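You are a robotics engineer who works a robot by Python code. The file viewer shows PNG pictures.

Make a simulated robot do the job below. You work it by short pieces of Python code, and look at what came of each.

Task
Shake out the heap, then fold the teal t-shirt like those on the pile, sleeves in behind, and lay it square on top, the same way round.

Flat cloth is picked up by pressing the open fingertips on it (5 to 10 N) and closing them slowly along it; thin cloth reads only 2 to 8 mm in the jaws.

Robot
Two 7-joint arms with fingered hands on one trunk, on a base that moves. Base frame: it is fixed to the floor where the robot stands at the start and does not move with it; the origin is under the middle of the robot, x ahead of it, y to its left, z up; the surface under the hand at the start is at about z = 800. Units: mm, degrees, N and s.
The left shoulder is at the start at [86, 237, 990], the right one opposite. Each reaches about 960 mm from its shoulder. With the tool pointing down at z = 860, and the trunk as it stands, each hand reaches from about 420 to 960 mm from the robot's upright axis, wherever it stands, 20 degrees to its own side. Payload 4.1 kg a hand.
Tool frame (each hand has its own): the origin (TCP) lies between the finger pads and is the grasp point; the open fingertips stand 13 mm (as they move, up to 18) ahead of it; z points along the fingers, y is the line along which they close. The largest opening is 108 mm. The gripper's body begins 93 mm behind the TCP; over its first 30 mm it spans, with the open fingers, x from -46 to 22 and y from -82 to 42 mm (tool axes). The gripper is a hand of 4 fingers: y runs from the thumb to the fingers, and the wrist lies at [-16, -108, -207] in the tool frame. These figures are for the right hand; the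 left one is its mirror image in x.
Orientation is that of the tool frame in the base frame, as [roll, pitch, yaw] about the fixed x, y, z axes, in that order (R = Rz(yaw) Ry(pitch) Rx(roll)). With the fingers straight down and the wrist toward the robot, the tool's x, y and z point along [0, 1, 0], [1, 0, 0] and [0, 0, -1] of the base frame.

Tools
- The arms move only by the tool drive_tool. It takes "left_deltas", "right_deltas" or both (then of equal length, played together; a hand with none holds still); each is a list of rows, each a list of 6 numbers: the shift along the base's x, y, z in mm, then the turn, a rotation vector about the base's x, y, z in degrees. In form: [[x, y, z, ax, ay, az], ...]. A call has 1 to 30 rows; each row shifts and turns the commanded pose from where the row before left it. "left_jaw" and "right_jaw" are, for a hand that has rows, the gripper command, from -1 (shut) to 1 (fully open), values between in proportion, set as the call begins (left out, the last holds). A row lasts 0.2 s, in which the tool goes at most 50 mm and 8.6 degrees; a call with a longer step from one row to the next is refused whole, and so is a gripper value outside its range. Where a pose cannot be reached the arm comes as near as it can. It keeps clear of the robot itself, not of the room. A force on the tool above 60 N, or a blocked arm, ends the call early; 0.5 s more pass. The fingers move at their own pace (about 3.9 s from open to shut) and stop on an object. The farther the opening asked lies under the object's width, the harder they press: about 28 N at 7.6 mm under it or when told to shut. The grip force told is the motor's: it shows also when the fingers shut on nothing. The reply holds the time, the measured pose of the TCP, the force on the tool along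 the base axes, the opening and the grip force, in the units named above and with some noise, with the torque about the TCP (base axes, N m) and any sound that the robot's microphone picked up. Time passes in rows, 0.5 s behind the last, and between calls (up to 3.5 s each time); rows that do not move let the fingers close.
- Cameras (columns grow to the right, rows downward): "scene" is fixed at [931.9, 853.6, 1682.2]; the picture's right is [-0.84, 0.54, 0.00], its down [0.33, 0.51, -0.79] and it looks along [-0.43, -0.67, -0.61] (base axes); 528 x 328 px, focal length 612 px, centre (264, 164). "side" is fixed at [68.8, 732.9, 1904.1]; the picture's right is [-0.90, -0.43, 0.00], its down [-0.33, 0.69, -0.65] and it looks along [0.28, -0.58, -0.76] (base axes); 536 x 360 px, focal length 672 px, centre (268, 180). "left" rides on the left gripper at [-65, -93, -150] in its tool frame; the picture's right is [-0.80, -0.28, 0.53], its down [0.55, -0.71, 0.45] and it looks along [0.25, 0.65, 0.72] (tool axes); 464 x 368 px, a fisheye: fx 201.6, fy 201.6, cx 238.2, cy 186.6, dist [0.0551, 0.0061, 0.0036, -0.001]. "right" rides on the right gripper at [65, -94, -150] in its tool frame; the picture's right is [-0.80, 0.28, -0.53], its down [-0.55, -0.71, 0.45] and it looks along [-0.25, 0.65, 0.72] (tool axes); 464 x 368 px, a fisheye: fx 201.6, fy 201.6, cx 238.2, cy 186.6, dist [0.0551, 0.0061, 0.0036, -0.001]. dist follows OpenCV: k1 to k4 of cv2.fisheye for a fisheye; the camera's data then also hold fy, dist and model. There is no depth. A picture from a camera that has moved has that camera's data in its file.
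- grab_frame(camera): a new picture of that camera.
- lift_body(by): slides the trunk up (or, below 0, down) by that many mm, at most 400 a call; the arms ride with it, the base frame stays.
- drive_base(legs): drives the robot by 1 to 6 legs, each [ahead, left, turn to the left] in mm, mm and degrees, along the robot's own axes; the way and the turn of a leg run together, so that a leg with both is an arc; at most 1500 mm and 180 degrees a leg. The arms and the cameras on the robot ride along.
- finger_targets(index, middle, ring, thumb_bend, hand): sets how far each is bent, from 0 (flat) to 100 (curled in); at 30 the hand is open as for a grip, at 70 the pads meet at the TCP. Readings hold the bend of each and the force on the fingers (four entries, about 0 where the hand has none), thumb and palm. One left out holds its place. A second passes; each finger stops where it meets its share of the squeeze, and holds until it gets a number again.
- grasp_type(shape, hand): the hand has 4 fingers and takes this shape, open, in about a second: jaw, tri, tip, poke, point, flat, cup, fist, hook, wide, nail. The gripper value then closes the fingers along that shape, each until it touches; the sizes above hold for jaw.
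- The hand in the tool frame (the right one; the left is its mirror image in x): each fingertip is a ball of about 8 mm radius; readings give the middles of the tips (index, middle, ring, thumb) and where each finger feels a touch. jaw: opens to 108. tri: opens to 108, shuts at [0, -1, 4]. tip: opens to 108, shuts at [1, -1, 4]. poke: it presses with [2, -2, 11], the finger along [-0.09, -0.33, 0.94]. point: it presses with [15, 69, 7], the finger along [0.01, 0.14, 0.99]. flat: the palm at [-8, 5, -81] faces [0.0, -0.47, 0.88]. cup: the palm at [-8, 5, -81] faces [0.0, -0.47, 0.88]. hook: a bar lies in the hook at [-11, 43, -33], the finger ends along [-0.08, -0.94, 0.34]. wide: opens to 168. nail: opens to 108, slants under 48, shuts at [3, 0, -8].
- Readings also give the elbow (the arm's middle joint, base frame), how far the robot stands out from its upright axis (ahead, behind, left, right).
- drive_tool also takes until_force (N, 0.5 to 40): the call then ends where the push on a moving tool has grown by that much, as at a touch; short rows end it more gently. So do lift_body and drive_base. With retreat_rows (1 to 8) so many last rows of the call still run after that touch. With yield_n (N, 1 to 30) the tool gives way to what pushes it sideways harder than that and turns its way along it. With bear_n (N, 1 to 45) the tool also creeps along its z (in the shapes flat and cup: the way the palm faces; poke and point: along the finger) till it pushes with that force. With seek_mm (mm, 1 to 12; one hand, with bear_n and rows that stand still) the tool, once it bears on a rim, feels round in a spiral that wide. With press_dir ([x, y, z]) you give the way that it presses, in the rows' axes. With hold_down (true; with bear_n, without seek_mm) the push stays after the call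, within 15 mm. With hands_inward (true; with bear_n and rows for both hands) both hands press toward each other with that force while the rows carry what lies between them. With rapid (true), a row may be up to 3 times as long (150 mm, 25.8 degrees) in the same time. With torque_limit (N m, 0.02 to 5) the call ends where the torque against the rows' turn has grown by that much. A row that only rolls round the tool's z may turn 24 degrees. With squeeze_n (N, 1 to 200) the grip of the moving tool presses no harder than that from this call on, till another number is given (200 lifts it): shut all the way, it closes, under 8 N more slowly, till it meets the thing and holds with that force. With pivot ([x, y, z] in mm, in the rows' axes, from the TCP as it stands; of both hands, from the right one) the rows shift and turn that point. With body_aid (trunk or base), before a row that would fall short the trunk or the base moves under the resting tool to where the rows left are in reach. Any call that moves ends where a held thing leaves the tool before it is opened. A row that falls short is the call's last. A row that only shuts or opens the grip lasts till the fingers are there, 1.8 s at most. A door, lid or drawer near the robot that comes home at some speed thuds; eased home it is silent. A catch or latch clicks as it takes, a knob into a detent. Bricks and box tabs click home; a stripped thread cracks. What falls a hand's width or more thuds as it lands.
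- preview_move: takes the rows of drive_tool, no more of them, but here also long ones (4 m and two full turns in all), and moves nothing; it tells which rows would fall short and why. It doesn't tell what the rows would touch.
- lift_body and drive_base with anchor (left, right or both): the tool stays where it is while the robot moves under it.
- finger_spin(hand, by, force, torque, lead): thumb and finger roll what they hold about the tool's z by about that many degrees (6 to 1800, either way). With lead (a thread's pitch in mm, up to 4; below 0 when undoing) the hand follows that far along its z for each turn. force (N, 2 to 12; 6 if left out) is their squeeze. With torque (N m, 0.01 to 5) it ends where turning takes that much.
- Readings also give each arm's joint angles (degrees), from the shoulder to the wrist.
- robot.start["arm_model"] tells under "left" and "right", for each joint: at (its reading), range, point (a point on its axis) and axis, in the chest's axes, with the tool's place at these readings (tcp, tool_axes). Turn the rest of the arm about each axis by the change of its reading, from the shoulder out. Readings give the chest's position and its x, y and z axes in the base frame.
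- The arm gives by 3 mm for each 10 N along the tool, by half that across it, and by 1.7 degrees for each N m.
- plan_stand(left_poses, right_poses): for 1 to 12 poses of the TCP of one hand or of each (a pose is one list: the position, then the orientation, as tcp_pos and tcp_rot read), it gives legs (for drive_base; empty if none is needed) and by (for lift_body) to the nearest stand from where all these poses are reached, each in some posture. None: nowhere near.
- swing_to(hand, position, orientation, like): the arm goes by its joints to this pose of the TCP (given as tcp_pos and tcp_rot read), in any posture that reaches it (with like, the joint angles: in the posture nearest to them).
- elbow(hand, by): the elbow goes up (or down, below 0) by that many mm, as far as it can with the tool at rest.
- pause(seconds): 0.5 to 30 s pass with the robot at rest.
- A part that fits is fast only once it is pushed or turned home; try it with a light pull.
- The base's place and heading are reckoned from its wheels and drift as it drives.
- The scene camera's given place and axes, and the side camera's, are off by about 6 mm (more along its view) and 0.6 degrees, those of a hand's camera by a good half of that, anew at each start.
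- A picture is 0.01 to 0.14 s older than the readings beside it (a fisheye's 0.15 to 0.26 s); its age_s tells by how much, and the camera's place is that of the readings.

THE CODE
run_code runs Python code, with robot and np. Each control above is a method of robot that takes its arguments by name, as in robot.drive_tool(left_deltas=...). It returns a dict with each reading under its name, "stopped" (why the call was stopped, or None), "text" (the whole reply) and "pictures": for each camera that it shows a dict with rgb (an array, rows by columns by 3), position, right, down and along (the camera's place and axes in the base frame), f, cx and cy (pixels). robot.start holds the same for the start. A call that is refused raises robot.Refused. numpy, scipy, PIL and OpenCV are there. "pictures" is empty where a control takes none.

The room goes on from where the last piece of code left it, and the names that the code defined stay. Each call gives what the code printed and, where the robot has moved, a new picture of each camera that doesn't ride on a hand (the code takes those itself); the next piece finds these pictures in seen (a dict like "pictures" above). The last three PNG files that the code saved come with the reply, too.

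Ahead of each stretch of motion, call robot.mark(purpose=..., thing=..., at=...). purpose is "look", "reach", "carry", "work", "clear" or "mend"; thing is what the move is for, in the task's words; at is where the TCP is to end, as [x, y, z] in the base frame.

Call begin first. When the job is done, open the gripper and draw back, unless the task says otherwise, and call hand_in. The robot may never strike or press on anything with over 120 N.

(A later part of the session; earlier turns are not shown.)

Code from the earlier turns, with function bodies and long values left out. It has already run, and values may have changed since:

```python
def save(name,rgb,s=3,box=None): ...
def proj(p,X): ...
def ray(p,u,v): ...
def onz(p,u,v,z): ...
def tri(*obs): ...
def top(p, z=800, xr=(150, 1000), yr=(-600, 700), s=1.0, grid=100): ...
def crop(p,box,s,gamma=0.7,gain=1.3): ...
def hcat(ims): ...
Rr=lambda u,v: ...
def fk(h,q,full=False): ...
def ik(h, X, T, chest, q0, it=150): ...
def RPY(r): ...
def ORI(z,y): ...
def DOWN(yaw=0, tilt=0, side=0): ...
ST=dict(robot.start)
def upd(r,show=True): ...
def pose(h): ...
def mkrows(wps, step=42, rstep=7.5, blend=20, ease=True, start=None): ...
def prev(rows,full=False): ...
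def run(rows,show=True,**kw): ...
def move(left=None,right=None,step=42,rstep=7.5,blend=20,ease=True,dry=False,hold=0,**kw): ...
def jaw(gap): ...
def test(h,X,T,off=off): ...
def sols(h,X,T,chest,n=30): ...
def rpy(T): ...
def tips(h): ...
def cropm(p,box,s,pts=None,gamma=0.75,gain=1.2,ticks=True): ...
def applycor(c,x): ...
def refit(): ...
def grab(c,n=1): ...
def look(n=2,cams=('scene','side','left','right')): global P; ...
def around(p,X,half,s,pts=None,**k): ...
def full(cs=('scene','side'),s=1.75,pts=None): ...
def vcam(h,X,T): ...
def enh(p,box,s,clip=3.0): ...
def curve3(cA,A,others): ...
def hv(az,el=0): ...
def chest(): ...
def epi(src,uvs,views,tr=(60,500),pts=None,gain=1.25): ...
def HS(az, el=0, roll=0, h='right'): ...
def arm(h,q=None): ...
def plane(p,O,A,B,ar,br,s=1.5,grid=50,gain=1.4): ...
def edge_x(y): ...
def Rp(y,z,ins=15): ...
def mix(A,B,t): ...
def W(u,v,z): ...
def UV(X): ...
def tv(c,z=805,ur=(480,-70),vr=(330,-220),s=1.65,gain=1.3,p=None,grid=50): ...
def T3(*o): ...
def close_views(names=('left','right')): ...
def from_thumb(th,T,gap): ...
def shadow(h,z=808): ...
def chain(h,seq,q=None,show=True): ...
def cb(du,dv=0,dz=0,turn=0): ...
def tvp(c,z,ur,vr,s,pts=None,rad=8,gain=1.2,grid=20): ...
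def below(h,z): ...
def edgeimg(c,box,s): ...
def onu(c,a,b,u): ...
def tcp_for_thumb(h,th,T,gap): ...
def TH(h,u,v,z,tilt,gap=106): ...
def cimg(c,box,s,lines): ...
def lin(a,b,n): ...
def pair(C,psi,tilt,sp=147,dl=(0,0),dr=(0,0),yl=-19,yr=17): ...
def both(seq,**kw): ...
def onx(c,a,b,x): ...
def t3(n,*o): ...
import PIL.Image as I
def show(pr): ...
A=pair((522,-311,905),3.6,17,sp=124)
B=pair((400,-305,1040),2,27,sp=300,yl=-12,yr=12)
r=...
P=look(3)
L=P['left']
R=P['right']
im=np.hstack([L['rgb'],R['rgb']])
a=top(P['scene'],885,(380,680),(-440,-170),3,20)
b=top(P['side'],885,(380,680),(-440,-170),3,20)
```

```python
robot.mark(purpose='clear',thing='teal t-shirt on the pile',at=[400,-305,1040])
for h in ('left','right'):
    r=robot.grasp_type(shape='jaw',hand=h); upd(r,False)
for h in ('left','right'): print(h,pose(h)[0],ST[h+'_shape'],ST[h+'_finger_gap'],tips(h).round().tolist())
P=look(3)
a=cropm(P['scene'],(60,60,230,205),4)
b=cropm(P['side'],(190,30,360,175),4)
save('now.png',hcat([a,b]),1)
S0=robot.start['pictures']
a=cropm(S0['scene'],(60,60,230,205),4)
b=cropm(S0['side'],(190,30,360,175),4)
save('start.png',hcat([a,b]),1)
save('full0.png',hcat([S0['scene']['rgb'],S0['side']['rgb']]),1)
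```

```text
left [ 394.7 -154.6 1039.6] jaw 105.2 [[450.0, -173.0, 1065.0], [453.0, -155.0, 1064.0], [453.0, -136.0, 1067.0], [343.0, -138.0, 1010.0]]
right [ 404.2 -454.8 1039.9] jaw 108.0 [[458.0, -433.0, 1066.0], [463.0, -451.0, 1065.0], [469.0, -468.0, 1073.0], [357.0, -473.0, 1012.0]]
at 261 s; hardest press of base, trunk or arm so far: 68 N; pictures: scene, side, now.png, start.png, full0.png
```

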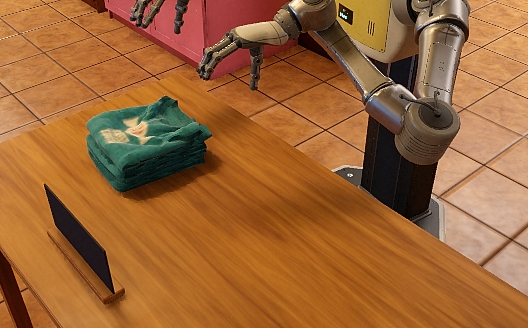

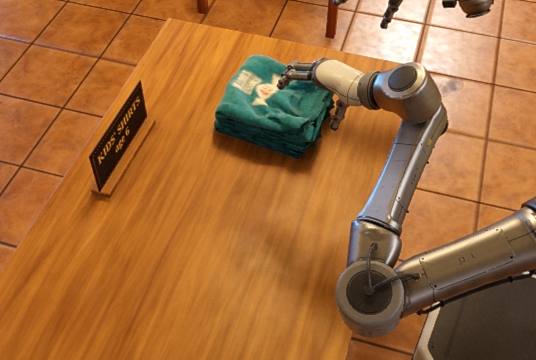

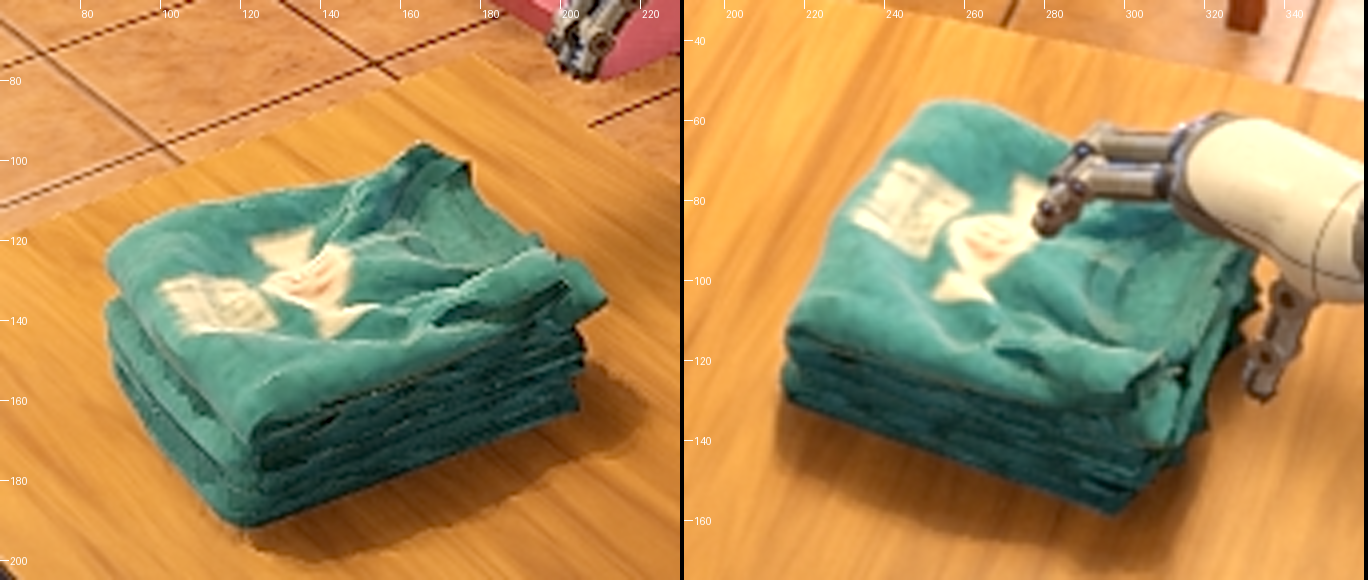

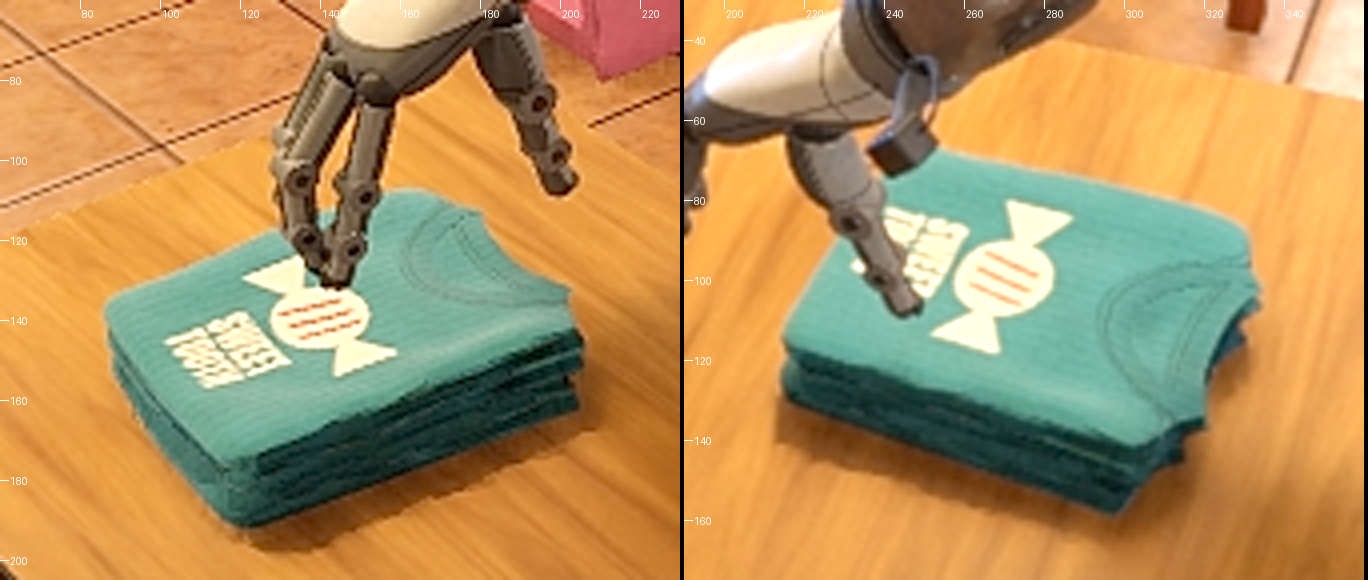

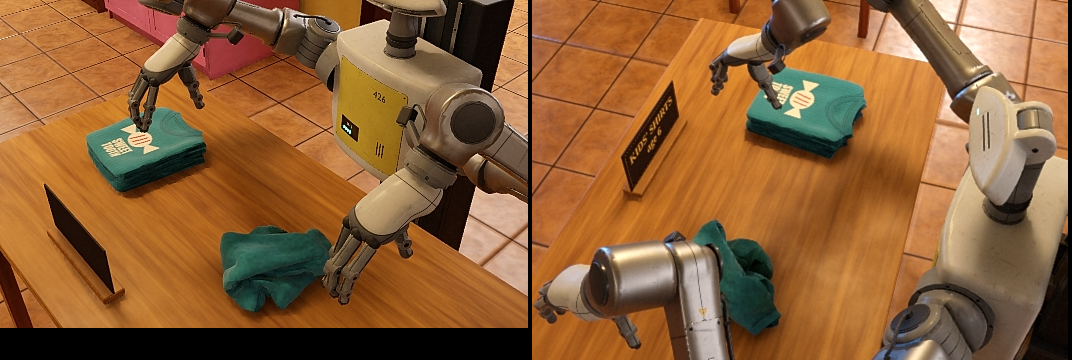

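Request:
hand_in()

```text
Handed in.
```

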